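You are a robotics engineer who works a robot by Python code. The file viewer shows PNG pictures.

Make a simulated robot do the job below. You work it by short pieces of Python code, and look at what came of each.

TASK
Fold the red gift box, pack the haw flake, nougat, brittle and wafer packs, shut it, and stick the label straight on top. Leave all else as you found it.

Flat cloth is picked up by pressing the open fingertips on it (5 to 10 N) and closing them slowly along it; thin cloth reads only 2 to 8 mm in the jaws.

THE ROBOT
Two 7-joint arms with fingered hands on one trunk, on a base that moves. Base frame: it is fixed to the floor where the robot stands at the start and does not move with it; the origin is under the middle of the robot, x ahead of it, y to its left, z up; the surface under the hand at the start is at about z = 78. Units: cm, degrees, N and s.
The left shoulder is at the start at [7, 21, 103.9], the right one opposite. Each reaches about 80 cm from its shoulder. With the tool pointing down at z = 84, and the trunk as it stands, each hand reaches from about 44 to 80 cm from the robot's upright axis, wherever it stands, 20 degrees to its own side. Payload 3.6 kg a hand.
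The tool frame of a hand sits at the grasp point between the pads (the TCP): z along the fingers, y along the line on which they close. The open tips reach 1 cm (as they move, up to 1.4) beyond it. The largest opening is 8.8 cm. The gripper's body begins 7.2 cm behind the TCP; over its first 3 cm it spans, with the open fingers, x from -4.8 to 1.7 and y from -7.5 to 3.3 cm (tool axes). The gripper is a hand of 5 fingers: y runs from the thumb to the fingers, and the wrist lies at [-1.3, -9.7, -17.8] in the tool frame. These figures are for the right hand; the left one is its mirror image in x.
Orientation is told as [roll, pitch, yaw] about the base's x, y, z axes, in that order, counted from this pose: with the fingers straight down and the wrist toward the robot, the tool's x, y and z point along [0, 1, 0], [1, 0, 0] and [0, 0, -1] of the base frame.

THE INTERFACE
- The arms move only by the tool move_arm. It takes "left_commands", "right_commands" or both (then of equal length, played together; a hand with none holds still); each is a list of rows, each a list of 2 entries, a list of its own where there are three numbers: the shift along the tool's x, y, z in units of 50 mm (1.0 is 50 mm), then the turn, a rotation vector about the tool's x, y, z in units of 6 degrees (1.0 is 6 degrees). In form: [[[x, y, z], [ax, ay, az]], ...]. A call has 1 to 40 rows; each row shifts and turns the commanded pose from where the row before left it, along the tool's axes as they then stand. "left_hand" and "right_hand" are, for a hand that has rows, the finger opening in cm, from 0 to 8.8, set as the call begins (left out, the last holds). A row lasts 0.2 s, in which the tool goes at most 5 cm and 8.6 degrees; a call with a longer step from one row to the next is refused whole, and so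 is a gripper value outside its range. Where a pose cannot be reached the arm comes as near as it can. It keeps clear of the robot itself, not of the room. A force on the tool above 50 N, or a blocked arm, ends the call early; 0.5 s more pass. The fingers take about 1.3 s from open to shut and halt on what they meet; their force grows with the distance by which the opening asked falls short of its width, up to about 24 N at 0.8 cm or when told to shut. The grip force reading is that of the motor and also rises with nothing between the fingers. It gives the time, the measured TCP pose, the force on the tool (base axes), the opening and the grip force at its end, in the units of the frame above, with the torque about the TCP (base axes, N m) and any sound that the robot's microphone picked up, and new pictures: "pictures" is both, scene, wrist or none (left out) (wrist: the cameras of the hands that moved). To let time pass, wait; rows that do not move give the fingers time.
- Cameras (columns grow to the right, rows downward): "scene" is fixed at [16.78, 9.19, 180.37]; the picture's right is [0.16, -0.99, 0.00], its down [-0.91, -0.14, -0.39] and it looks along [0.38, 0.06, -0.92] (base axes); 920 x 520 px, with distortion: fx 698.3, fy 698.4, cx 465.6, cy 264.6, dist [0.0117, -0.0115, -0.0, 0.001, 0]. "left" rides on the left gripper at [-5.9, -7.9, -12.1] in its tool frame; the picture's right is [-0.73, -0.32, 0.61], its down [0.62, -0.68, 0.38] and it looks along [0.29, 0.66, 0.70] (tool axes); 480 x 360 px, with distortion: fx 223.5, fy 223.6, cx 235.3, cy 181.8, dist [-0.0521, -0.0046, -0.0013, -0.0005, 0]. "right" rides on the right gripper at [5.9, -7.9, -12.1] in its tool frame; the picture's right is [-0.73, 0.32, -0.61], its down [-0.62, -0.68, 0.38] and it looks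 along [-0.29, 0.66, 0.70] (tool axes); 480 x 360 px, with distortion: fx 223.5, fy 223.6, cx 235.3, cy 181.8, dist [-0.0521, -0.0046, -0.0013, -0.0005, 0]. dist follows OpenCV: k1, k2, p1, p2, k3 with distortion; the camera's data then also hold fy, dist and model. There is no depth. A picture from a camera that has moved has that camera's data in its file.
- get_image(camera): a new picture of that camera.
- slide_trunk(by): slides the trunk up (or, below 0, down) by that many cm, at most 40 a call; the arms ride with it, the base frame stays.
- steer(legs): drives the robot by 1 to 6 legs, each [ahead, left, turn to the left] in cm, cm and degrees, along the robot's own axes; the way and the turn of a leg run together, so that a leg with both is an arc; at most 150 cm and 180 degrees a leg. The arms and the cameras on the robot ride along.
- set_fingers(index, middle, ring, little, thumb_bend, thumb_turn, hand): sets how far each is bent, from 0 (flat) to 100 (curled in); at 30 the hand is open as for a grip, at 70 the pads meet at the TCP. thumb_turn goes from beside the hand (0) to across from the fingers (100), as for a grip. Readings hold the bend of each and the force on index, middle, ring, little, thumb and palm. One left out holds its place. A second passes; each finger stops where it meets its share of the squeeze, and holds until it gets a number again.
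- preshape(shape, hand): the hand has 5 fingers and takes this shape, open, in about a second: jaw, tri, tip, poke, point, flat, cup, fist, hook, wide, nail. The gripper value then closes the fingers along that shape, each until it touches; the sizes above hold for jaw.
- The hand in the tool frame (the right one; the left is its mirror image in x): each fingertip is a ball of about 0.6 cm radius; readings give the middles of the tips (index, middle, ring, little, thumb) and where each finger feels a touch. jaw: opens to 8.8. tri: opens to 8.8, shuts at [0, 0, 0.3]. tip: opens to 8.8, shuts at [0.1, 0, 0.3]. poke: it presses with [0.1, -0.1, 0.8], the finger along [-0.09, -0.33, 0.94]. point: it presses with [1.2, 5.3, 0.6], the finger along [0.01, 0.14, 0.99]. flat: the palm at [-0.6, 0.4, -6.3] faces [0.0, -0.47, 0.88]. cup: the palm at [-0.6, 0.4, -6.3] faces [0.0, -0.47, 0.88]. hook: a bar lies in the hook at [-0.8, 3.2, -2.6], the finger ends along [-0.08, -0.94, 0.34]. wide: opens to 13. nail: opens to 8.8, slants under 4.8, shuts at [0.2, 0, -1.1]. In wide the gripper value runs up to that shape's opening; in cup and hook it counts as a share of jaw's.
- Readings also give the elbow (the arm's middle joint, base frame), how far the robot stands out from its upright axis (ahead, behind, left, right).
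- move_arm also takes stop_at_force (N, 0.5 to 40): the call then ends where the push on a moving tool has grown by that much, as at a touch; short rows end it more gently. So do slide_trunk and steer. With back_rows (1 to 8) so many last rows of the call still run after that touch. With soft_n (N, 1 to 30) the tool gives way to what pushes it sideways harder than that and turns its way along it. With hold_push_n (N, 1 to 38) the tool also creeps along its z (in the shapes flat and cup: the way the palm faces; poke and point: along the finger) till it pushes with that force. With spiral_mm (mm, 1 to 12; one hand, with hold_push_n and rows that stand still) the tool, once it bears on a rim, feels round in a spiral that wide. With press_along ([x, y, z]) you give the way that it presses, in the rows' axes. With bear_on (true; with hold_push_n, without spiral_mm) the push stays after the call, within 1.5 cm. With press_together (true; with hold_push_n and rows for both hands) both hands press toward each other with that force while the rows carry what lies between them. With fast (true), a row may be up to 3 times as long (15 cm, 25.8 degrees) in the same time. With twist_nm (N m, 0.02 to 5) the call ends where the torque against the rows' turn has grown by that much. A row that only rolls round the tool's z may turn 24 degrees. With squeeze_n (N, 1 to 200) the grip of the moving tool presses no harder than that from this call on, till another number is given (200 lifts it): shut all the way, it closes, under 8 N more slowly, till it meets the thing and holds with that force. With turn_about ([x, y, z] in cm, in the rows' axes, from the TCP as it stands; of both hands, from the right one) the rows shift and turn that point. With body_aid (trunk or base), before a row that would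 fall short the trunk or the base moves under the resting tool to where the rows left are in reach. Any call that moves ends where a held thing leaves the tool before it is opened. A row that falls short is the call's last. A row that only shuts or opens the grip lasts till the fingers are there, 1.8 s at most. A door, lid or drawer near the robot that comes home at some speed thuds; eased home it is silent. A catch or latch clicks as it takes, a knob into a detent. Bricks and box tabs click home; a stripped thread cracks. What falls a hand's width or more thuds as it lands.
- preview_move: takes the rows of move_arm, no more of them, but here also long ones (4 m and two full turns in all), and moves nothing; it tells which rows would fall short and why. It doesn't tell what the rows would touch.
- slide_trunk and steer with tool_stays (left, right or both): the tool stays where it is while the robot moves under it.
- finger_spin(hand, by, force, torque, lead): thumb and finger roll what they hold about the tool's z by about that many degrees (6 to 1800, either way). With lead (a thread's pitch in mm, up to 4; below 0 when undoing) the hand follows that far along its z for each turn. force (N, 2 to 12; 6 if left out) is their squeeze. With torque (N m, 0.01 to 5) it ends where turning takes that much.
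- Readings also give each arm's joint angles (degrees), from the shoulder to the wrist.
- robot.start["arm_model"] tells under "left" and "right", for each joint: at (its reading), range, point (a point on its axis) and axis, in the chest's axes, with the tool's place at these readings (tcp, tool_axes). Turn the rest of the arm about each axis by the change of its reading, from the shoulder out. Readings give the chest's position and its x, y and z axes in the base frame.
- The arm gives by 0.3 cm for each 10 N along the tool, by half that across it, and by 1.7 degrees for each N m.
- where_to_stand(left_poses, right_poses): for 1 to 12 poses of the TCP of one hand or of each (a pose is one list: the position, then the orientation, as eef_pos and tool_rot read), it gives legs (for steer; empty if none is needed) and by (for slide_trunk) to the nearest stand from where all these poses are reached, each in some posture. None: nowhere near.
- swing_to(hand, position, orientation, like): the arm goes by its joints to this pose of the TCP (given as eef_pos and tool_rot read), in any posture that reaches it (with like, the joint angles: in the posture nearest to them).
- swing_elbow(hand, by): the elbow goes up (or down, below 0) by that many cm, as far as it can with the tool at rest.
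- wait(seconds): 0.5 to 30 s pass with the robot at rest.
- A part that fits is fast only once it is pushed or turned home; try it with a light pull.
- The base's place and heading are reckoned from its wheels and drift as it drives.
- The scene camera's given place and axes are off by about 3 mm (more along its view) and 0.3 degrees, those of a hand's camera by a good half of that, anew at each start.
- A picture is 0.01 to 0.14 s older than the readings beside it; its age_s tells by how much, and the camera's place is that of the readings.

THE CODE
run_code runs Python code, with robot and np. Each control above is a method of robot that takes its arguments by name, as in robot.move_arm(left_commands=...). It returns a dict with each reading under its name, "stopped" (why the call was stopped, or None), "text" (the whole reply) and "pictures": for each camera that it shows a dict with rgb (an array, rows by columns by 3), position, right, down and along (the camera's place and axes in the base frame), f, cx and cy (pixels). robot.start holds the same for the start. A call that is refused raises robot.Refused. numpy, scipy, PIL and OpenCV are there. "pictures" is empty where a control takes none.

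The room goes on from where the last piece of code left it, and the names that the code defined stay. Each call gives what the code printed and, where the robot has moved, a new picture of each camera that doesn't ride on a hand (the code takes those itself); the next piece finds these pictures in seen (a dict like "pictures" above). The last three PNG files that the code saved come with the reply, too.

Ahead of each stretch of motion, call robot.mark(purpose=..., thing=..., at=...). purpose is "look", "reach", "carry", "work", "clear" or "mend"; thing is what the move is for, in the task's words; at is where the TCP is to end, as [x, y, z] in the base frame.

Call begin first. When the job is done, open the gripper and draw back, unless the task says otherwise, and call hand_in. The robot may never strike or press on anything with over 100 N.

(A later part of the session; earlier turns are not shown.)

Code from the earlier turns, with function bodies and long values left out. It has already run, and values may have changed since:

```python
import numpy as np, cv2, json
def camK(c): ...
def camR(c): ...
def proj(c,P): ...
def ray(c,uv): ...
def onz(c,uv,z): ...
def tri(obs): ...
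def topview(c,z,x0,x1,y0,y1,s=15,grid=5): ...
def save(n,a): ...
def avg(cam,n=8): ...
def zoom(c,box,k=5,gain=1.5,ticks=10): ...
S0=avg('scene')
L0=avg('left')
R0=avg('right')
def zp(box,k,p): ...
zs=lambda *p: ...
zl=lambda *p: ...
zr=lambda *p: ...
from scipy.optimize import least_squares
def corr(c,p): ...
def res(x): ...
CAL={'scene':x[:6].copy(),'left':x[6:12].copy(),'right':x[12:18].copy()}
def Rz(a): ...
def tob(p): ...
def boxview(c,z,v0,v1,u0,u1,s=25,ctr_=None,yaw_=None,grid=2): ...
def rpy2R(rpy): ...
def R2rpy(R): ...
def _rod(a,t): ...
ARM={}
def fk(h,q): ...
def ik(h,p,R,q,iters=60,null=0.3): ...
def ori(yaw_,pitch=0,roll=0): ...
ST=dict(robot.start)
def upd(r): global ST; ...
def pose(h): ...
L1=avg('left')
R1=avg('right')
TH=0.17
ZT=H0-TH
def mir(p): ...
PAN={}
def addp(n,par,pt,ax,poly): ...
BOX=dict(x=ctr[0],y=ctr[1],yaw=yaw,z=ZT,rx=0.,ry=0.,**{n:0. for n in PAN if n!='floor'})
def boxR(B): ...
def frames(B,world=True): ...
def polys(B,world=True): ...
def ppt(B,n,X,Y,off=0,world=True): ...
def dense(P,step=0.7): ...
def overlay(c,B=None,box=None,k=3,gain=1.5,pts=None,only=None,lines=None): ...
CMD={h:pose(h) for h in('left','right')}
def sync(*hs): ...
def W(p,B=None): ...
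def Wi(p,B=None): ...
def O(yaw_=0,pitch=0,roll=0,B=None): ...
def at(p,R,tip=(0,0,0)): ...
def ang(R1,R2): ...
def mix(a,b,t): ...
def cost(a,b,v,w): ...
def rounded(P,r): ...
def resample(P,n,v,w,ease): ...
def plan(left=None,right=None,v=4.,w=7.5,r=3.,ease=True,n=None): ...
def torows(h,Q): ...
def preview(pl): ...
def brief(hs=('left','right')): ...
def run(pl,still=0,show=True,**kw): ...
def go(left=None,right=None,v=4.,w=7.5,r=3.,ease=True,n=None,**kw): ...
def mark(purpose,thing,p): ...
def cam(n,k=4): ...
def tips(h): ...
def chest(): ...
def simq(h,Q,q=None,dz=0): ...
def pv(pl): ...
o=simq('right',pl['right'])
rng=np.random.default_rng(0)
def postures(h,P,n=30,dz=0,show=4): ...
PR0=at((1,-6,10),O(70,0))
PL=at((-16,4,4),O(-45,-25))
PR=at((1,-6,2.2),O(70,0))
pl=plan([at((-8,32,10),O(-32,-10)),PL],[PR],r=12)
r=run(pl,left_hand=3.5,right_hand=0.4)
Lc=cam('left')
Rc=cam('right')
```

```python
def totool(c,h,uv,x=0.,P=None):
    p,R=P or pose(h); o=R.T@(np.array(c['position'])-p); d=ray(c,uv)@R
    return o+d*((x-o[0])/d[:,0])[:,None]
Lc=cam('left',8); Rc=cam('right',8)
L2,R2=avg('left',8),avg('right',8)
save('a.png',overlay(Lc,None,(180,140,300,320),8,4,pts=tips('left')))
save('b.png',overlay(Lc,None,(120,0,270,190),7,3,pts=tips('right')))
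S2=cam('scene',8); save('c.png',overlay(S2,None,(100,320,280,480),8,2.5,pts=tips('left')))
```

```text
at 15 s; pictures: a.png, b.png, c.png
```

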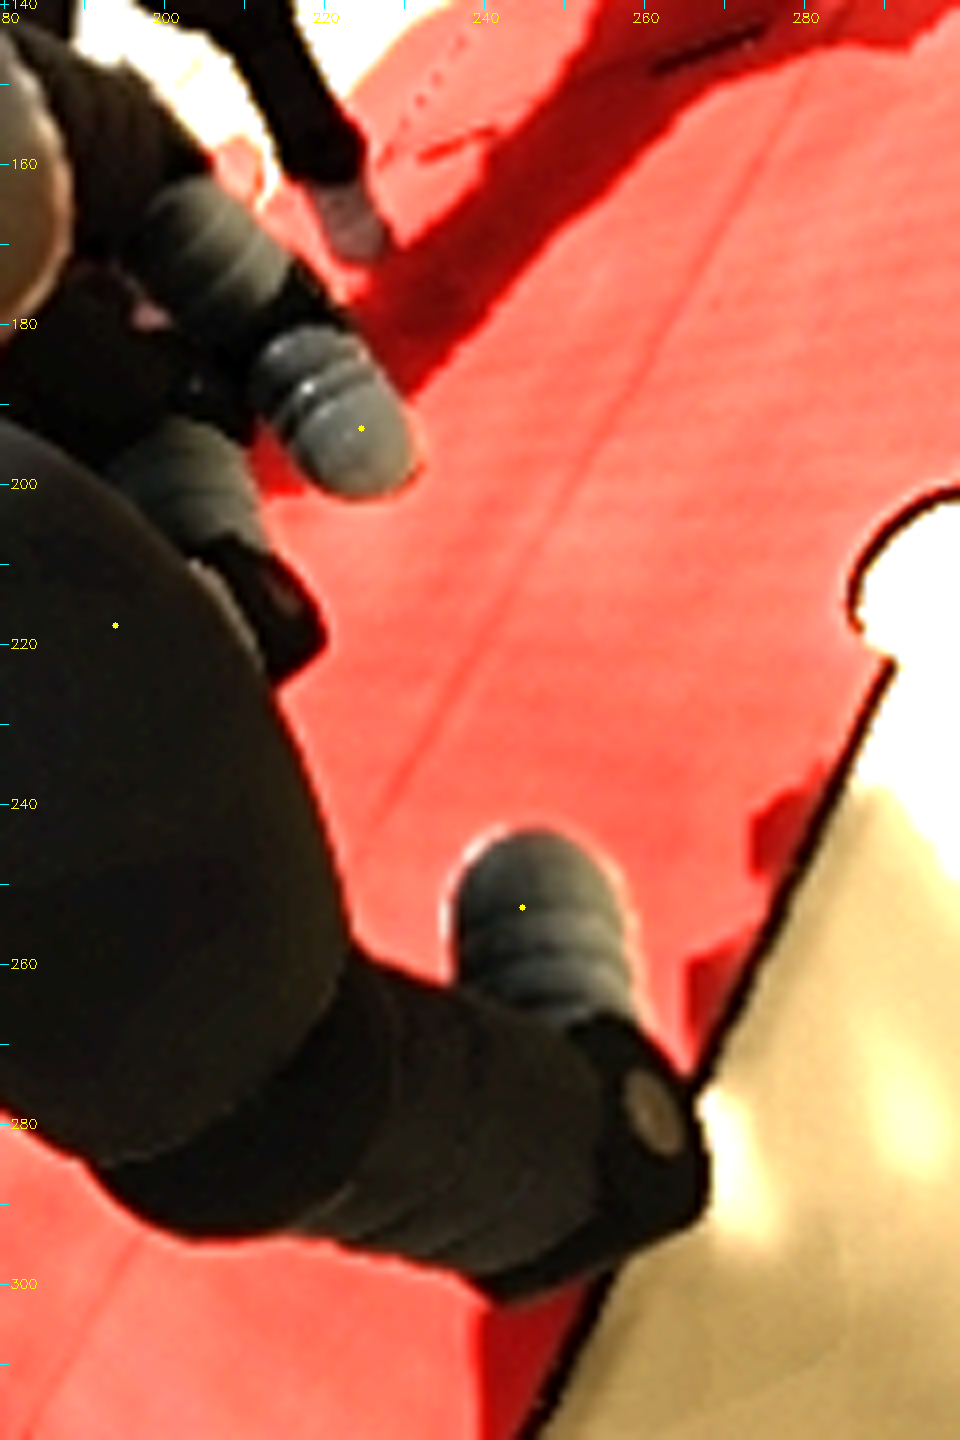

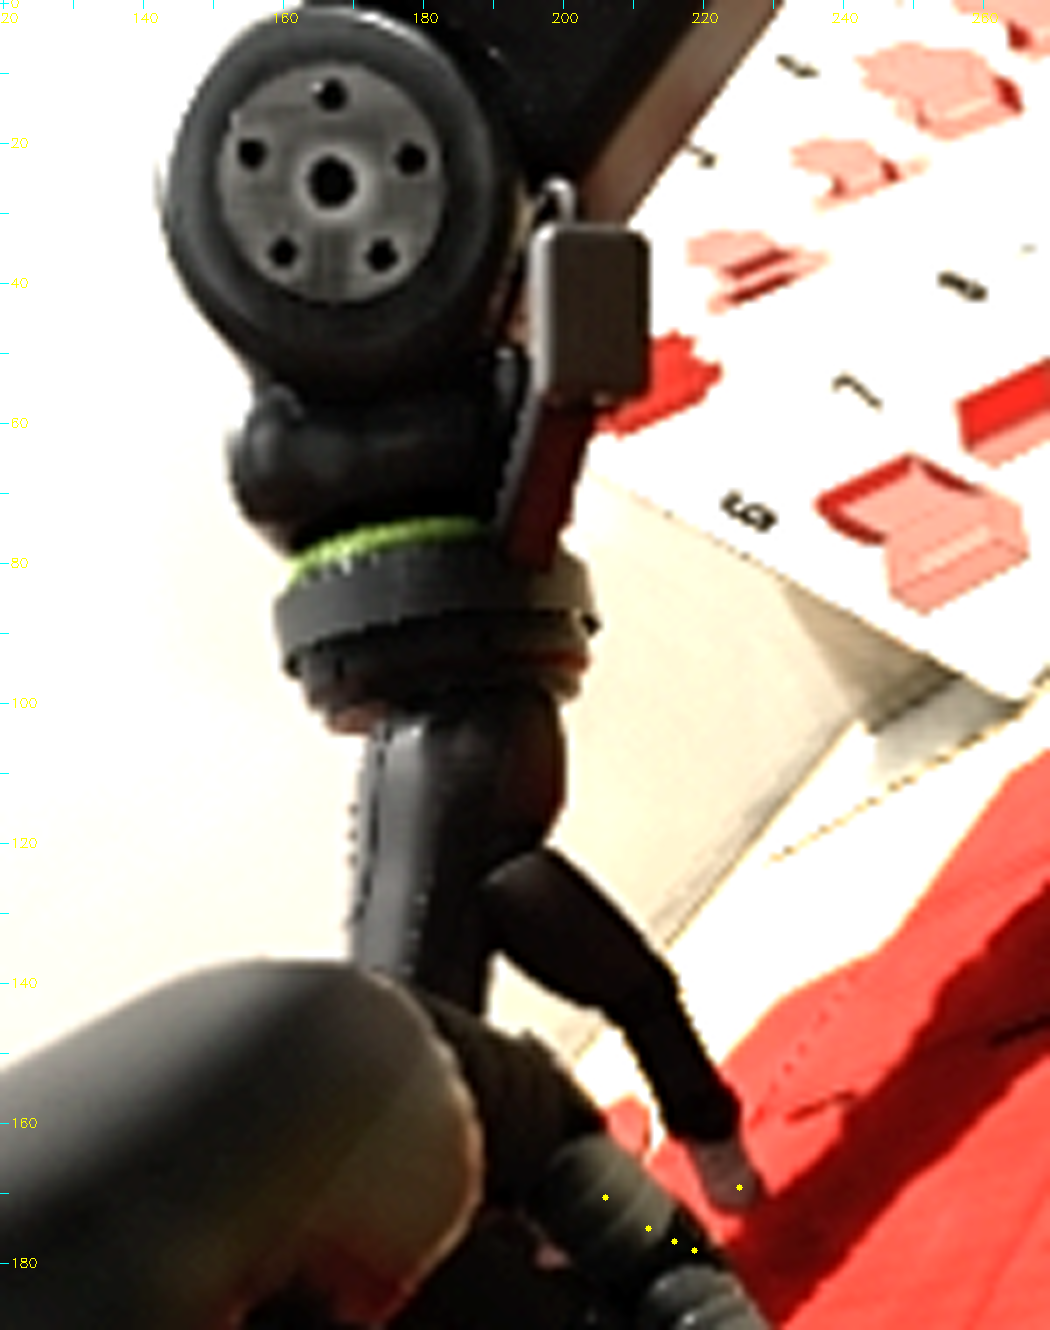

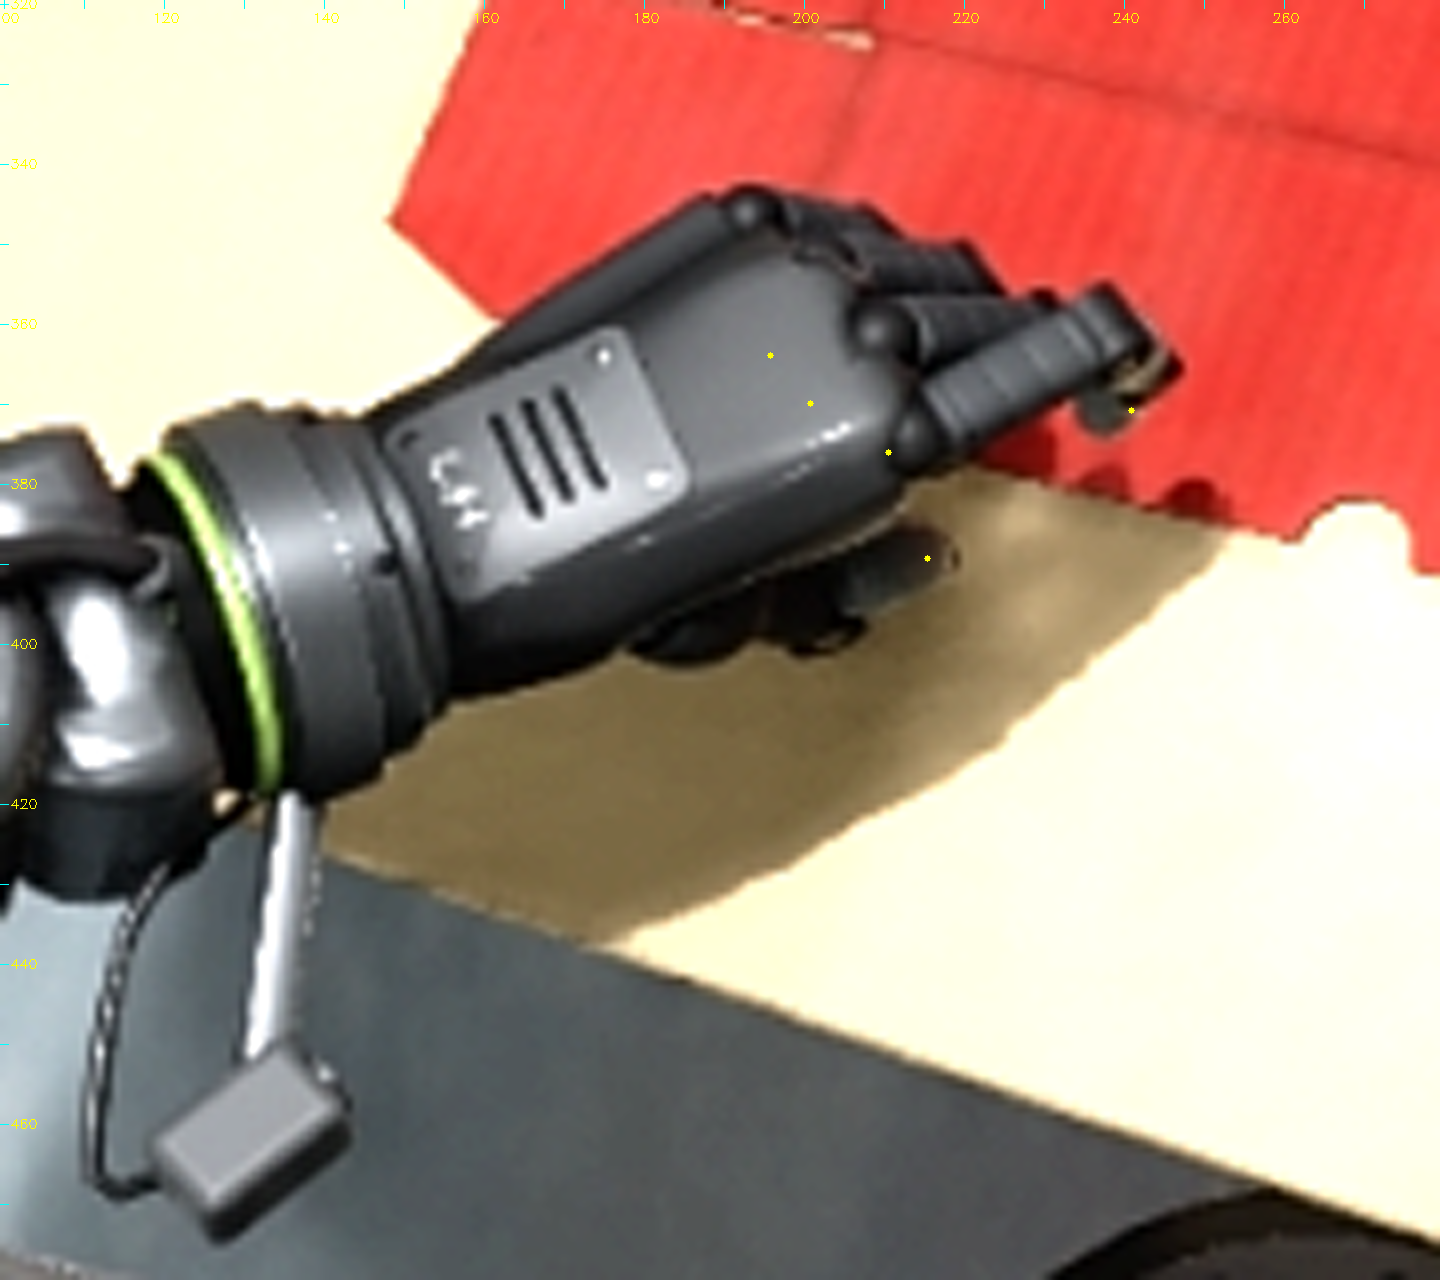

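```python
print('IP cap',totool(Lc,'left',[(261,278.5)],-0.7).round(2),totool(Lc,'left',[(261,278.5)],-0.5).round(2))
print('tip',totool(Lc,'left',[(246.5,253)],0.04).round(2))
print('index tip',totool(Lc,'left',[(223,193.5)],-0.14).round(2), 'DIP',totool(Lc,'left',[(215.5,180)],-0.2).round(2),'PIP',totool(Lc,'left',[(198,161)],-0.4).round(2))
P0=(np.array(robot.start['left_eef_pos']),rpy2R(robot.start['left_tool_rot']))
print('jaw IP cap',totool(corr(L0,CAL['left']),'left',[(268,280.5)],-0.7,P0).round(2), 'nail',totool(corr(L0,CAL['left']),'left',[(279.5,311.5)],0,P0).round(2))
# right hand silhouette from left camera
for n,uv in dict(thumbbase=(193,128),thumbMCP=(209,141),thumbIP=(219,159),thumbtip=(224.5,168.5),wrist=(167,25),flange=(182,86),palm0=(185,105),palmback=(170,130)).items():
    print(n,totool(Lc,'right',[uv],0 if 'thumb' in n else -1.3).round(1))
```

```text
IP cap [[-0.7  -4.43 -1.97]] [[-0.5  -4.29 -1.58]]
tip [[ 0.04 -2.37 -1.  ]]
index tip [[-0.14  2.26 -1.29]] DIP [[-0.2   3.39 -1.71]] PIP [[-0.4   4.17 -3.45]]
jaw IP cap [[-0.7  -4.42 -1.38]] nail [[ 0.   -5.72 -0.14]]
thumbbase [[ 0.  -2.1 -7.4]]
thumbMCP [[ 0.  -2.3 -4.5]]
thumbIP [[ 0.  -1.4 -1.5]]
thumbtip [[ 0.  -0.9  0.1]]
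wrist [[ -1.3 -10.2 -19.4]]
flange [[ -1.3  -5.6 -12.5]]
palm0 [[ -1.3  -3.9 -10.4]]
palmback [[-1.3  0.3 -9.6]]
at 15 s; pictures: none, as the robot has not moved
```

```python
mark('work','red gift box',W((1,-6,1.1)))
r=go(right=[at((1,-6,1.6),O(70,0))],n=1,still=7,hold_push_n=7,bear_on=True); sync('right')
print([Wi(t).round(2) for t in tips('right')])
TT=np.array(ST['left_fingertips'][4])
PL=at((-17.2,5,1.9),O(-45,-8),TT)
pl=plan([PL],v=2,w=6); pv(pl)
```

```text
t 17.0 stopped: None ["right joints allow a turn about the tool's z of: [70.0, -120.0]"]
right box [ 0.97 -6.11  1.07] rpy [ 0.1  0.  70. ] err [-0.04 -0.11 -0.53] 0.1 F [-0.5, 0.1, 7.3] w 0.37 ff [1.7, 0.1, 0.1, 0.1, 4.9, 0.0] q [50, 38, -78, 97, 68, -45, -17]
[array([ 0.79, -5.13,  0.74]), array([ 2.08, -5.56,  0.82]), array([ 3.45, -5.98,  1.09]), array([ 4.7 , -6.38,  2.03]), array([ 0.65, -6.95,  0.76])]
5 rows; ['every row is in reach']
at 17 s; pictures: scene
```

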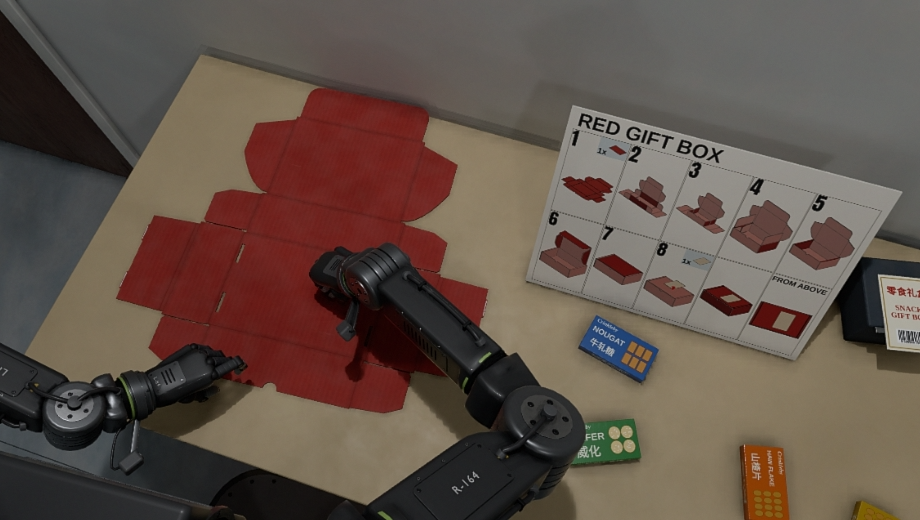

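```python
PL=at((-16.9,5,1.5),O(-45,-8),TT)
mark('reach','red gift box',PL[0]-[0,0,.7])
r=go([PL],v=2,w=6,show=False)
r=go([PL],n=1,still=5,hold_push_n=2.5); sync('left')
print([Wi(t).round(2) for t in tips('left')],r['left_fingertips']); brief(['right'])
Lc=cam('left',6);Rc=cam('right',6)
save('a.png',overlay(Lc,BOX,(180,120,360,340),6,3,pts=tips('left'),only=['front']))
save('b.png',overlay(Rc,BOX,k=3,gain=2,pts=tips('left')))
```

```text
t 20.3 stopped: None ["left joints allow a turn about the tool's z of: [60.0, -30.0]"]
left box [-15.16   3.04   0.55] rpy [ -0.2  -7.9 -44.8] err [-0.05 -0.12 -0.1 ] 0.3 F [-0.7, -0.4, 0.0] w 3.57 ff [0.0, 0.1, 0.1, 0.0, 0.1, 0.1] q [60, 42, -122, 131, -11, -56, 83]
[array([-13.65,   1.35,   1.9 ]), array([-15.15,   4.12,   4.47]), array([-14.6 ,   5.41,   5.15]), array([-13.96,   6.16,   5.56]), array([-16.94,   4.87,   1.4 ])] [[-0.14, 2.43, -1.02], [0.76, -0.21, -3.98], [2.06, -0.63, -4.73], [3.04, -0.64, -5.15], [0.04, -2.41, -1.19]]
right box [ 0.97 -6.16  1.04] rpy [ 0.1  0.  70. ] err [ 0.   -0.05 -0.03] 0.0 F [-0.6, -2.2, 8.5] w 0.5 ff [0.7, 0.2, 0.1, 0.0, 7.4, 0.0] q [50, 38, -78, 97, 68, -45, -17]
at 20 s; pictures: scene, a.png, b.png
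```

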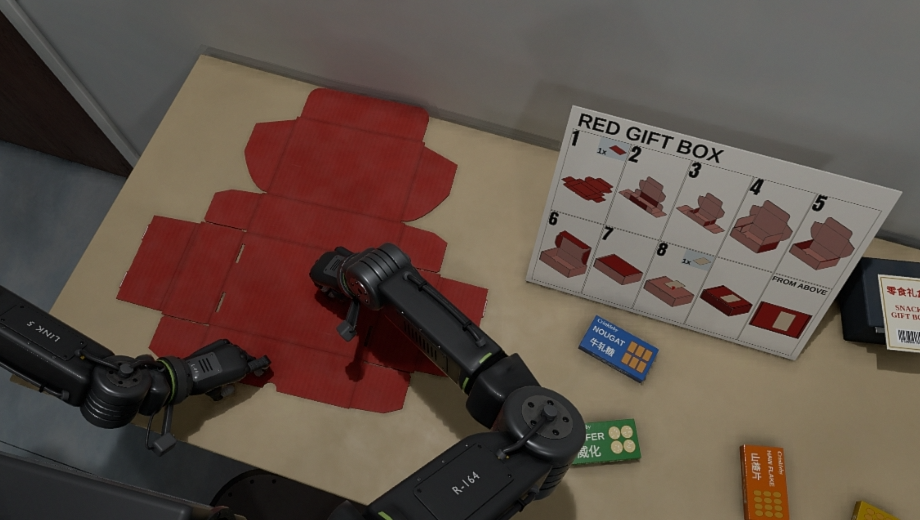

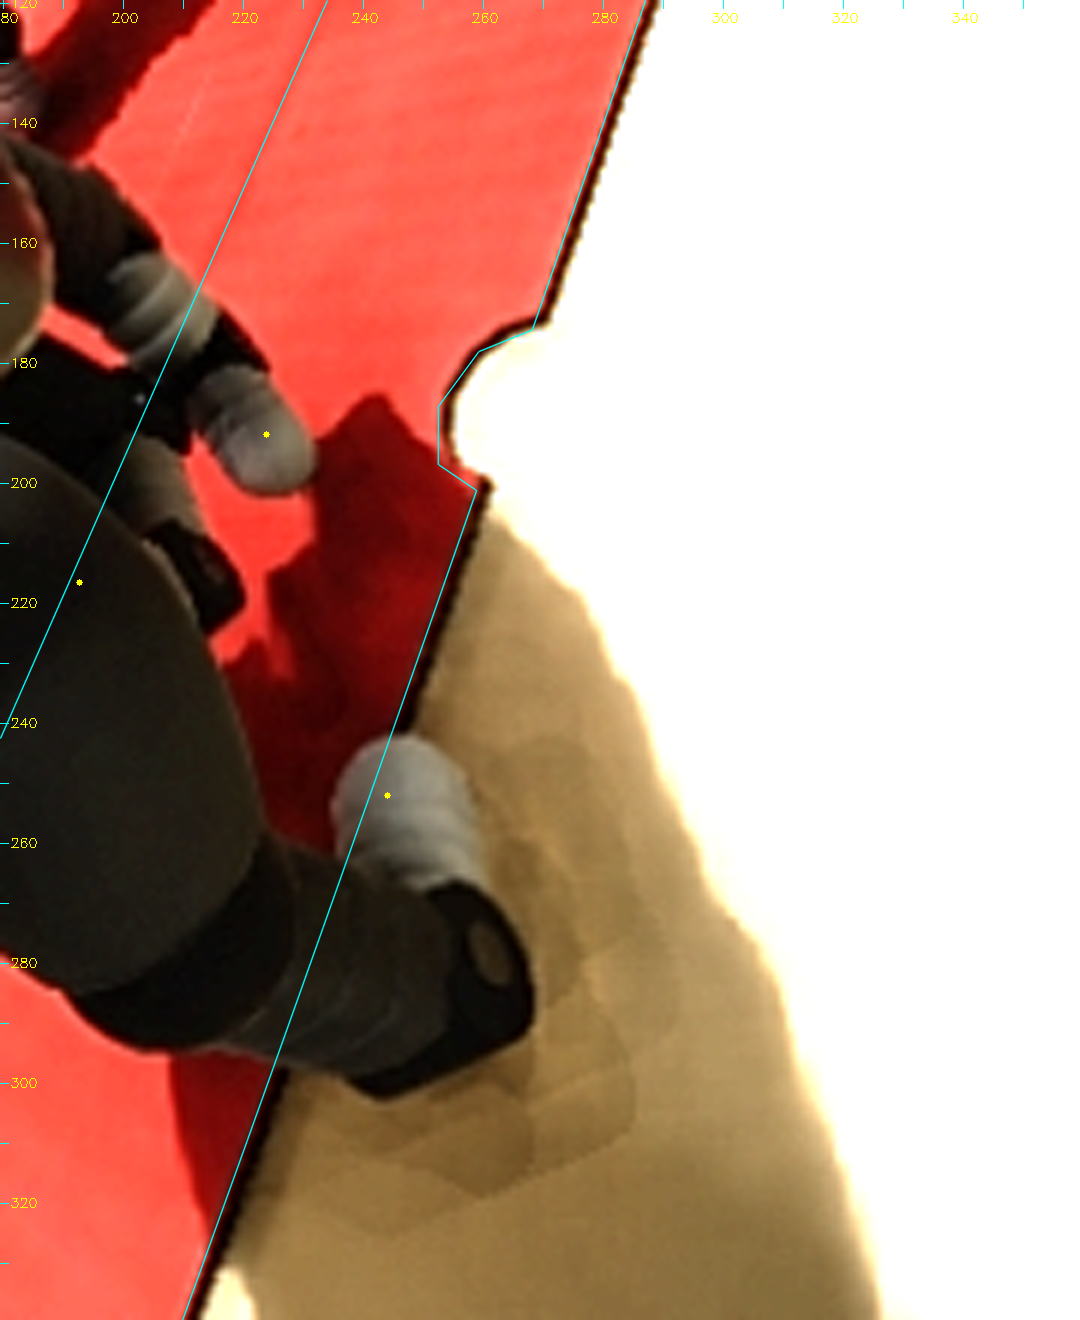

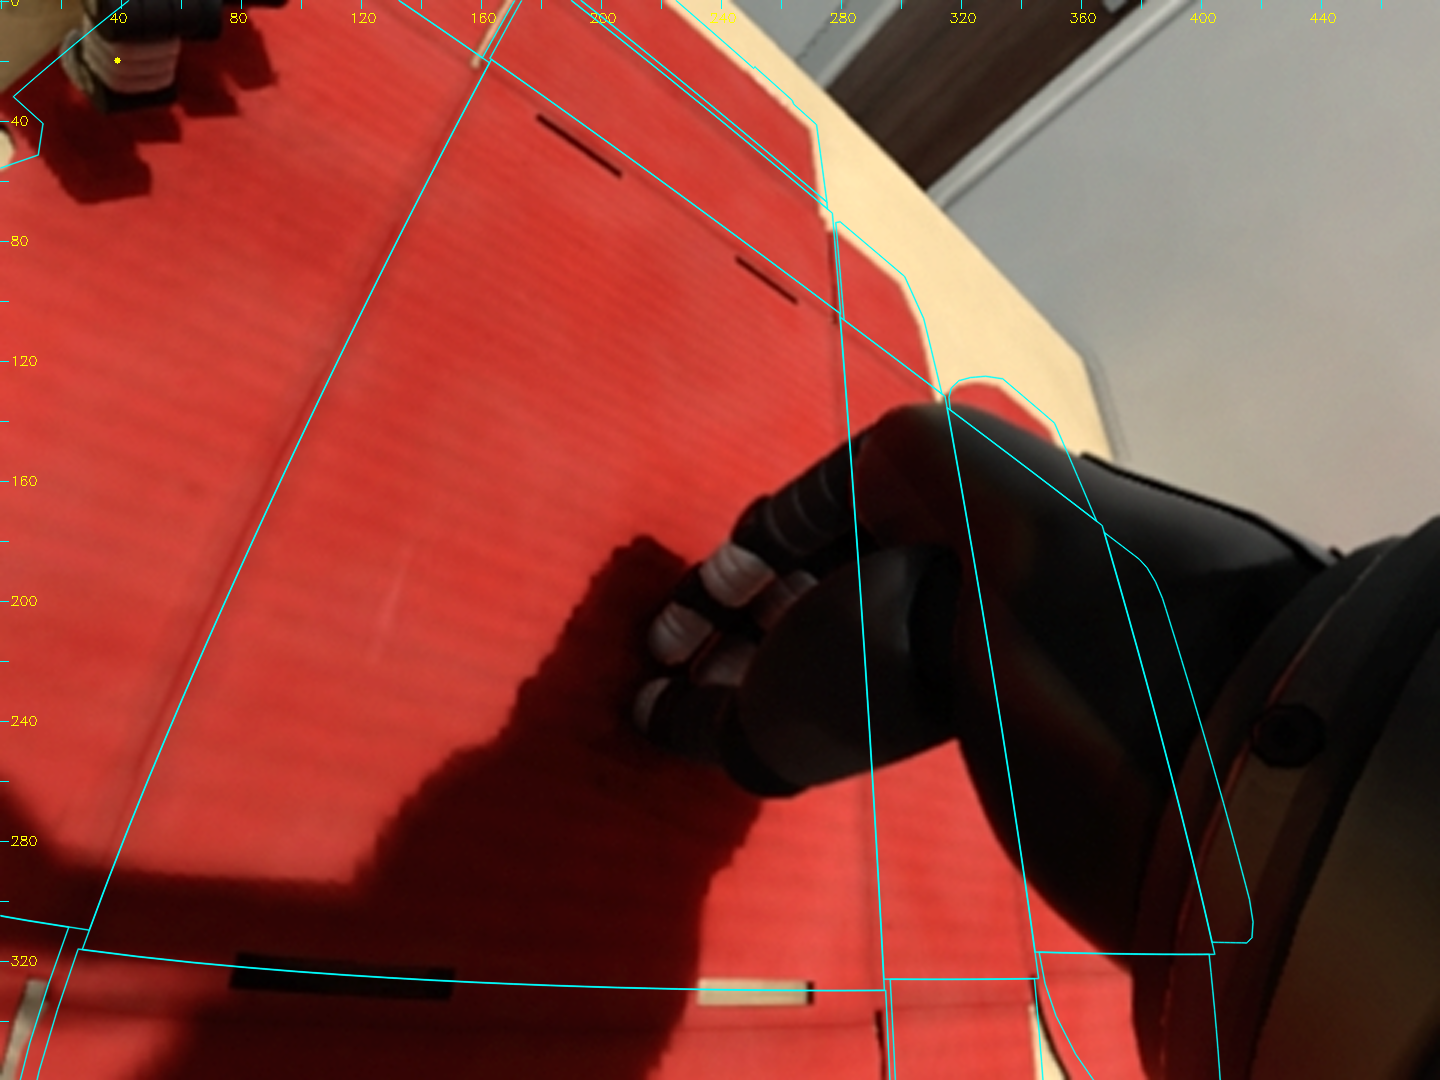

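```python
from matplotlib.path import Path as MPath
```

```text
Traceback (most recent call last):
  File "code18", line 2, in <module>
    from matplotlib.path import Path as MPath
ModuleNotFoundError: No module named 'matplotlib'
at 20 s; pictures: none, as the robot has not moved
```

```python
from scipy.ndimage import map_coordinates, gaussian_filter
def inpoly(P,pts):
    x,y=pts[:,0],pts[:,1]; ins=np.zeros(len(pts),bool)
    for a,b in zip(P,np.roll(P,-1,0)):
        if a[1]!=b[1]: ins^=((a[1]>y)!=(b[1]>y))&(x<(b[0]-a[0])*(y-a[1])/(b[1]-a[1])+a[0])
    return ins
SAMP=[]   # panel, point, tangent, outward (flat coordinates), free?
for n,p in PAN.items():
    P=p['poly']
    for a,b in zip(P,np.roll(P,-1,0)):
        Ln=np.linalg.norm(b-a)
        if Ln<.9: continue
        t=(b-a)/Ln; o=np.array([t[1],-t[0],0])
        if inpoly(P,((a+b)/2+o*.02)[None])[0]: o=-o
        k=max(1,int(Ln/.8))
        for i in range(k):
            q=a+(b-a)*(i+.5)/k
            free=not any(inpoly(PAN[m]['poly'],(q+o*.04)[None])[0] for m in PAN if m!=n)
            SAMP.append((n,q,t,o,free))
SN=np.array([s[0] for s in SAMP]); SP,STn,SO=[np.array([s[i] for s in SAMP]) for i in(1,2,3)]; SF=np.array([s[4] for s in SAMP])
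SI={n:np.where(SN==n)[0] for n in PAN}
def samples(B):
    T=frames(B); P=np.zeros_like(SP);Tn=P.copy();On=P.copy();N=P.copy()
    for n,(R,t) in T.items():
        i=SI[n]; P[i]=SP[i]@R.T+t; Tn[i]=STn[i]@R.T; On[i]=SO[i]@R.T; N[i]=R[:,2]
    return P,Tn,On,N
def hitany(B,c0,P,margin=.35):
    T=frames(B); hid=np.zeros(len(P),bool); D=P-c0; Ln=np.linalg.norm(D,axis=1)
    for n,(R,t) in T.items():
        o=(c0-t)@R; d=D@R; s=(TH/2-o[2])/np.where(np.abs(d[:,2])<1e-9,1e-9,d[:,2]); q=o+d*s[:,None]
        hid|=(s>0)&((1-s)*Ln>margin)&inpoly(PAN[n]['poly'],q)
    return hid
def isred(v): return (v[...,0]>1.75*v[...,1]+3)&(v[...,0]>14)
def matches(c,B,w=5,only=None,sil=False):
    P,Tn,On,N=samples(B); c0=np.array(c['position']); H,Wd=c['rgb'].shape[:2]
    uv=proj(c,P); tv=proj(c,P+.1*Tn)-uv; tl=np.linalg.norm(tv,axis=1); tv/=tl[:,None]+1e-9; nv=np.c_[tv[:,1],-tv[:,0]]
    sg=np.sum((proj(c,P+.1*On)-uv)*nv,1); nv*=np.sign(sg)[:,None]
    ok=(uv[:,0]>w+4)&(uv[:,0]<Wd-w-4)&(uv[:,1]>w+4)&(uv[:,1]<H-w-4)&~hitany(B,c0,P)&(np.abs(sg)>.03)
    if only is not None: ok&=np.isin(SN,only)
    side=np.sign(np.sum((proj(c,P+.1*N)-uv)*nv,1))
    # is there card behind, just outside the edge?
    d=ray(c,np.clip(uv+nv*2.5,-200,1200)); back=hitany(B,c0,c0+d*400,0)
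    ok&=~back if sil else (SF|~back)
    i=np.where(ok)[0]; s=np.arange(-w-3,w+3.01,.25)
    if not len(i): return i,np.zeros((0,2)),np.zeros((0,2)),np.zeros(0)
    im=c['rgb'].astype(float); pr=0
    for dt in(-1,0,1):
        q=uv[i,None]+nv[i,None]*s[None,:,None]+tv[i,None]*dt
        pr=pr+np.stack([map_coordinates(im[...,k],[q[...,1],q[...,0]],order=1,mode='nearest') for k in range(3)],-1)/3
    out=[]
    for j,k in enumerate(i):
        v=pr[j]
        if back[k]: g=np.abs(v[4:,0]-v[:-4,0])/(v[4:,0]+v[:-4,0]+10)*2; thr=.10
        else: g=(v[4:,1]-v[:-4,1])/(v[:,1].max()+8); thr=.15
        ss=s[2:-2]; g=g*(np.abs(ss)<=w); m=np.argmax(g*np.exp(-.5*(ss/(1.2*w))**2))
        if g[m]<thr or not isred(v[max(0,m-10)]): continue
        o=v[min(len(v)-1,m+12)]
        if back[k]!=isred(o) or (not back[k] and o[1]<40): continue
        a=slice(max(0,m-3),m+4); ww=np.maximum(g[a]-.5*g[m],0); out.append((k,(ww*ss[a]).sum()/ww.sum()))
    if not out: return i[:0],np.zeros((0,2)),np.zeros((0,2)),np.zeros(0)
    k=np.array([a for a,b in out]); e=np.array([b for a,b in out])
    return k,uv[k]+nv[k]*e[:,None],nv[k],side[k]*np.where(back[k],0,1)
def eres(c,B,M,S=None):
    k,q,nv,side=M; P,Tn,On,N=S or samples(B)
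    return np.sum((proj(c,P[k]+N[k]*side[:,None]*TH/2)-q)*nv,1) if len(k) else np.zeros(0)
def shift(c,od):   # true-world camera -> odometry frame
    d=dict(c); R=Rz(od[2]); o=np.array([50,40,0.]); d['position']=R@(np.array(c['position'])-o)+o+[od[0],od[1],0]
    for k in('right','down','along'): d[k]=R@np.array(c[k])
    return d
L3,R3=avg('left',8),avg('right',8)
VIEWS=[('scene',S0,0),('left',L0,0),('right',R0,0),('left',L1,1),('right',R1,1),('left',L2,1),('right',R2,1),('left',L3,1),('right',R3,1)]
def unpack(x):
    cal={'scene':x[0:6],'left':x[6:12],'right':x[12:18]}; B={**BOX,'x':x[18],'y':x[19],'yaw':x[20],'z':x[21]}; od=x[22:25]; cs=[]
    for j,(n,c,k) in enumerate(VIEWS):
        c=corr(corr(c,cal[n]),x[25+6*j:31+6*j]); cs.append(c if k else shift(c,od))
    return cs,B
x=np.r_[CAL['scene'],CAL['left'],CAL['right'],BOX['x']-.15,BOX['y']-.3,BOX['yaw'],ZT,-.15,-.3,0,np.zeros(6*len(VIEWS))]
for w in(7,4,2.5):
    cs,B=unpack(x); Ms=[matches(c,B,w,sil=True) for c in cs]
    def f(x):
        cs,B=unpack(x); S=samples(B); r=np.concatenate([eres(c,B,M,S) for c,M in zip(cs,Ms)])/.7
        r=np.sign(r)*np.sqrt(2*(np.sqrt(1+r*r)-1))
        return np.r_[r,x[0:6]/np.array([.3,.3,.5,.3,.3,.3]),x[6:18]/.18,(x[21]-78.22)/.06,x[25:]/.05]
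    o=least_squares(f,x,max_nfev=8); x=o.x; cs,B=unpack(x)
    print(w,[(len(M[0]),round(float(np.median(np.abs(eres(c,B,M)))),2)) for c,M in zip(cs,Ms)])
np.set_printoptions(suppress=True,linewidth=160)
print(x[:25].round(2)); print(x[25:].reshape(-1,6).round(2))
```

```text
7 [(214, 0.17), (127, 0.12), (79, 0.21), (80, 0.22), (100, 0.2), (97, 0.12), (51, 0.15), (96, 0.14), (56, 0.16)]
4 [(216, 0.16), (138, 0.12), (79, 0.21), (85, 0.22), (103, 0.18), (97, 0.13), (53, 0.15), (99, 0.15), (56, 0.15)]
2.5 [(216, 0.16), (146, 0.12), (81, 0.21), (86, 0.22), (104, 0.19), (98, 0.13), (55, 0.15), (100, 0.14), (58, 0.16)]
[ 0.3  -0.12 -0.11 -0.01 -0.05 -0.22  0.03 -0.2   0.1   0.03 -0.29  0.08  0.02 -0.04  0.07  0.1  -0.13  0.01 50.52 39.76 -4.6  78.2  -0.27 -0.29 -0.  ]
[[ 0.01 -0.   -0.   -0.   -0.   -0.01]
 [ 0.01  0.02  0.05  0.04  0.01 -0.02]
 [-0.04  0.05  0.04  0.05  0.02  0.03]
 [ 0.06 -0.02 -0.03 -0.03 -0.08 -0.02]
 [-0.02  0.02  0.    0.01  0.03  0.01]
 [-0.04  0.02  0.04  0.04  0.    0.02]
 [-0.01 -0.03  0.   -0.03 -0.01 -0.02]
 [-0.02 -0.04 -0.05 -0.04  0.04  0.03]
 [ 0.08 -0.04 -0.04 -0.03 -0.06 -0.02]]
at 20 s; pictures: none, as the robot has not moved
```

```python
CAL={'scene':x[0:6].copy(),'left':x[6:12].copy(),'right':x[12:18].copy()}; OD=x[22:25].copy(); ZT=float(x[21])
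BOX.update(x=x[18],y=x[19],yaw=x[20],z=ZT)
def cam(n,k=4):
    c=corr(avg(n,k),CAL[n]); return shift(c,OD) if n=='scene' else c
print([Wi(t).round(2) for t in tips('left')])
Rl=O(-45,-8); y0=Wi(tips('left')[4])[1]
mark('work','red gift box',at((-15.6,y0,.8),Rl,TT)[0])
r=go([at((-16.7,y0,.62),Rl,TT)],n=5,ease=False,stop_at_force=2)
print(Wi(tips('left')[4]).round(2),r['left_fingertips'][4])
```

```text
[array([-13.59,   1.79,   1.93]), array([-15.1 ,   4.56,   4.5 ]), array([-14.55,   5.85,   5.18]), array([-13.9 ,   6.59,   5.59]), array([-16.88,   5.31,   1.43])]
t 21.0 stopped: stopped in row 2 (right hand): the held thing left the tool; the commanded pose is now the measured one ["left joints allow a turn about the tool's z of: [60.0, -30.0]", 'stopped in row 2 (right hand): the held thing left the tool; the commanded pose is now the measured one']
left box [-15.1    3.49   0.58] rpy [ -0.2  -7.8 -44.8] err [-0.17  0.03  0.8 ] 0.3 F [-0.3, -0.1, 0.1] w 3.57 ff [0.0, 0.1, 0.0, 0.0, 0.0, 0.0] q [60, 42, -122, 131, -11, -56, 83]
[-16.87   5.32   1.43] [0.04, -2.41, -1.19]
at 21 s; pictures: scene
```

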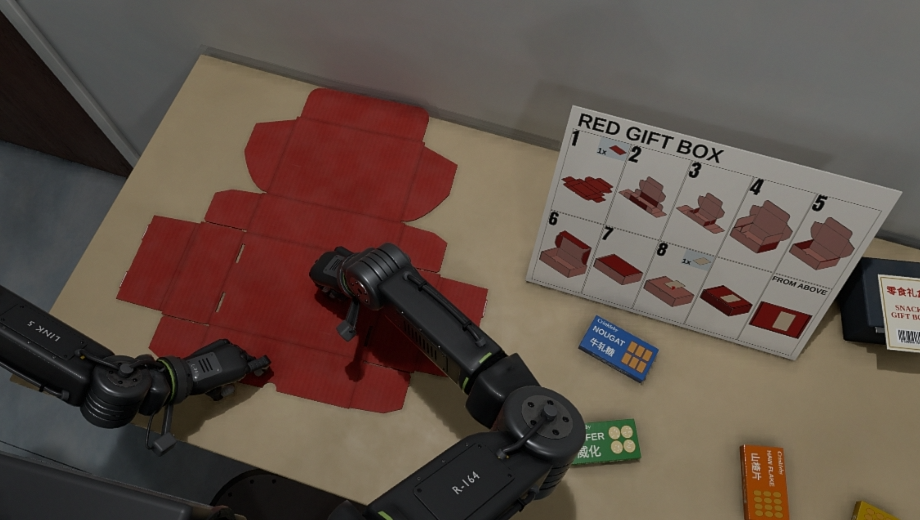

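```python
brief(['right']); print([Wi(t).round(2) for t in tips('right')])
r=go([at((-16.7,y0,.62),Rl,TT)],n=5,ease=False,stop_at_force=2)
print(Wi(tips('left')[4]).round(2),r['left_fingertips'][4]); brief(['right'])
```

```text
right box [ 1.05 -5.66  1.08] rpy [ 0.1 -0.1 69.9] err [ 0.02  0.   -0.03] 0.1 F [0.6, -0.2, 6.0] w 0.29 ff [4.0, 0.3, 0.0, 0.0, 1.9, 0.0] q [50, 38, -78, 97, 68, -45, -17]
[array([ 0.81, -4.95,  0.76]), array([ 2.16, -5.25,  0.81]), array([ 3.53, -5.54,  1.09]), array([ 4.78, -5.95,  2.03]), array([ 0.86, -6.34,  0.83])]
t 22.8 stopped: None ["left joints allow a turn about the tool's z of: [70.0, -30.0]"]
left box [-14.9    3.41  -0.33] rpy [ -0.3  -7.8 -44.8] err [ 0.02 -0.07 -0.11] 0.4 F [-0.4, 0.4, -0.3] w 3.57 ff [0.0, 0.0, 0.1, 0.1, 0.0, 0.0] q [60, 42, -121, 129, -11, -55, 83]
[-16.68   5.24   0.52] [0.04, -2.41, -1.19]
right box [ 1.05 -5.63  1.16] rpy [ 0.1  0.  70. ] err [0.02 0.03 0.05] 0.0 F [0.8, 0.7, 7.4] w 0.24 ff [4.6, 0.1, 0.1, 0.1, 2.9, 0.0] q [50, 38, -78, 97, 68, -45, -17]
at 23 s; pictures: scene
```

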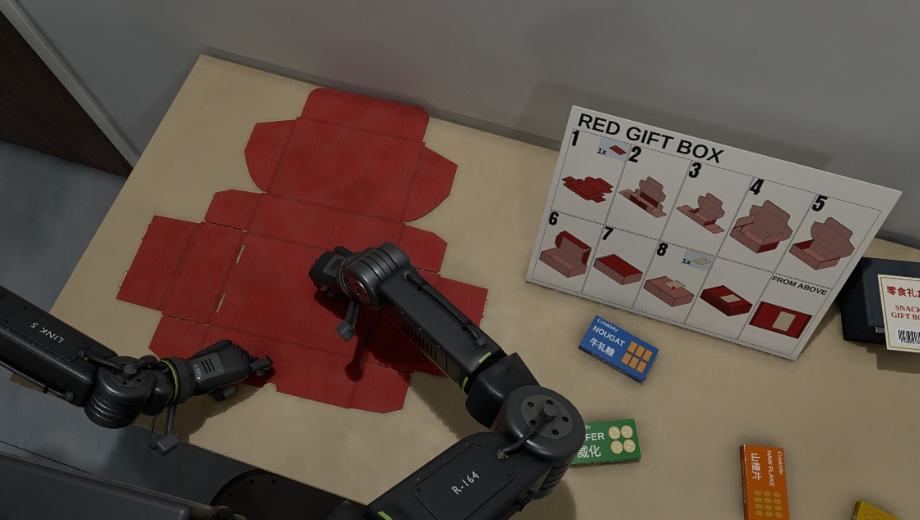

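```python
sync('left')
def rel(h,d,R=None):
    p,R0=CMD[h]; return (p+Rz(BOX['yaw'])@np.array(d,float),R0 if R is None else R)
r=go([rel('left',(0,0,-.5))],n=6,ease=False,stop_at_force=2)
print(Wi(tips('left')[4]).round(2),r['left_fingertips'][4]); print([l for l in r['text'].split('\n') if 'touch' in l])
Lc=cam('left',6)
save('a.png',overlay(Lc,BOX,(200,160,320,320),8,4,pts=tips('left'),only=['front']))
```

```text
t 24.1 stopped: stopped in row 4 (left hand): the force on the tool changed by as much as was asked; the commanded pose now lies on the row's line, as far along as the tool got ["left joints allow a turn about the tool's z of: [70.0, -30.0]", "stopped in row 4 (left hand): the force on the tool changed by as much as was asked; the commanded pose now lies on the row's line, as far along as the tool got"]
left box [-14.99   3.54  -0.44] rpy [ -0.2  -7.8 -44.8] err [-0.08  0.14  0.39] 0.1 F [-0.3, -0.3, 1.3] w 3.56 ff [0.0, 0.0, 0.1, 0.0, 1.4, 0.1] q [60, 42, -121, 129, -11, -55, 83]
[-16.77   5.37   0.41] [0.04, -2.41, -1.19]
['left_touch: [-, -, -, -, [0.12, -2.67, -0.48]]', 'right_touch: [[0.78, 0.98, 1.0], -, -, -, -]']
at 24 s; pictures: scene, a.png
```

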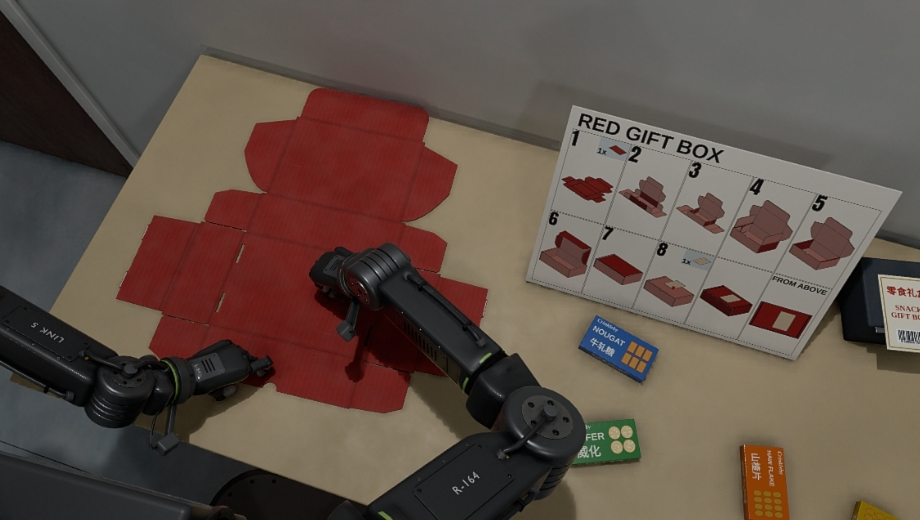

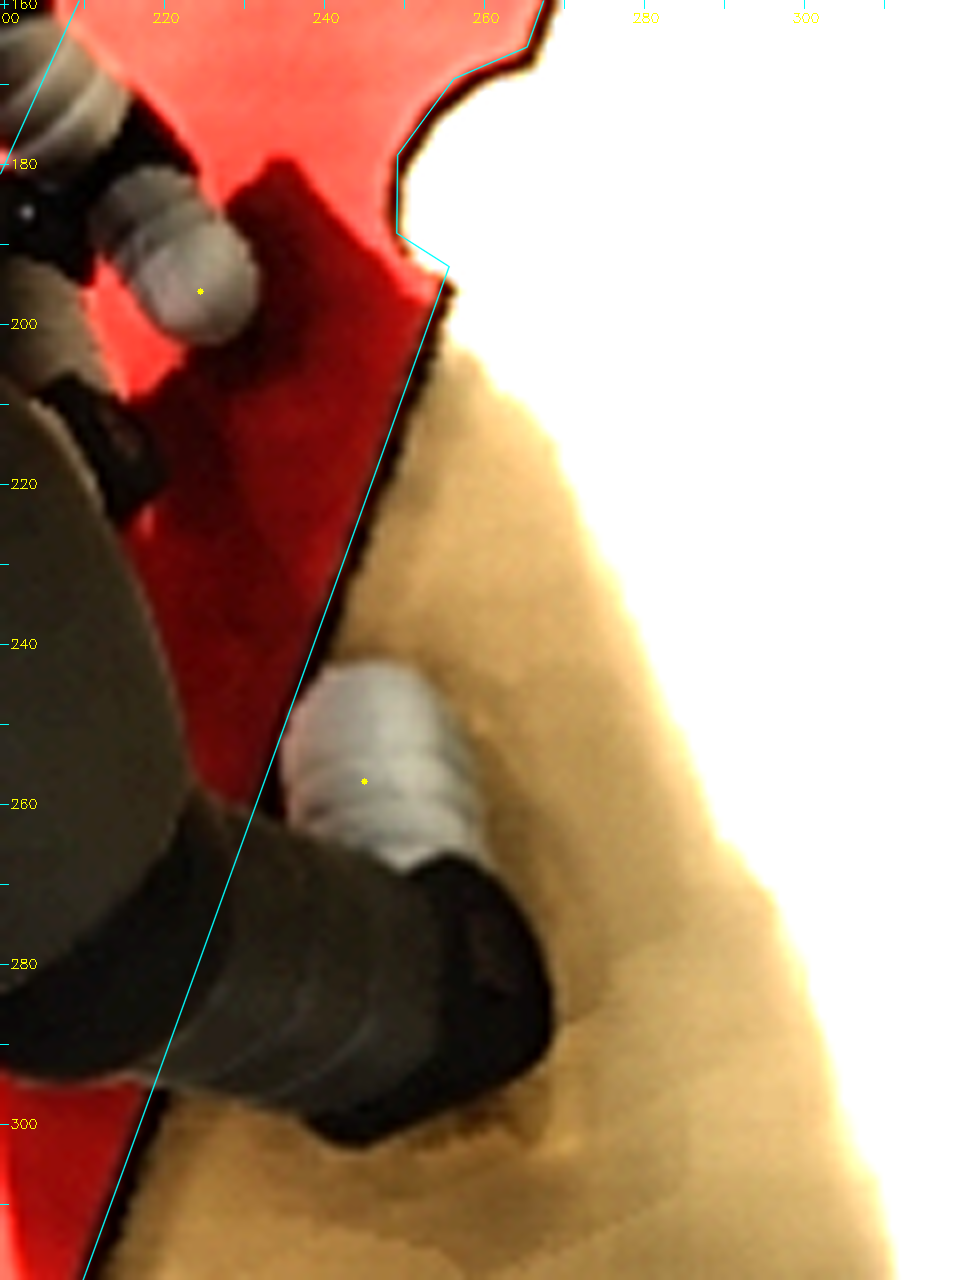

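```python
r=go([rel('left',(1.5,-.4,-.02))],n=9,ease=False,stop_at_force=3.5)
print(Wi(tips('left')[4]).round(2),r['left_fingertips'][4]); print(r['left_touch']); brief(['right'])
Lc=cam('left',6)
save('a.png',overlay(Lc,BOX,(180,100,340,320),6,4,pts=tips('left'),only=['front']))
```

```text
t 26.4 stopped: stopped in row 9 (left hand): the force on the tool changed by as much as was asked; the commanded pose now lies on the row's line, as far along as the tool got ["left joints allow a turn about the tool's z of: [70.0, -30.0]", "stopped in row 9 (left hand): the force on the tool changed by as much as was asked; the commanded pose now lies on the row's line, as far along as the tool got"]
left box [-14.02   3.19  -0.36] rpy [ -0.2  -7.9 -44.8] err [-0.52  0.09  0.1 ] 0.1 F [-0.7, -0.5, 0.5] w 3.54 ff [0.1, 0.0, 0.1, 0.0, 1.6, 0.0] q [60, 41, -120, 128, -10, -54, 82]
[-15.8    5.01   0.48] [0.04, -2.41, -1.19]
[None, None, None, None, [0.25, -2.08, -0.52]]
right box [ 1.04 -5.68  1.09] rpy [ 0.1 -0.2 69.9] err [ 0.01 -0.02 -0.02] 0.2 F [1.4, 0.1, 5.1] w 0.47 ff [4.4, 0.5, 0.0, 0.1, 0.3, 0.0] q [50, 38, -78, 97, 68, -45, -17]
at 26 s; pictures: scene, a.png
```

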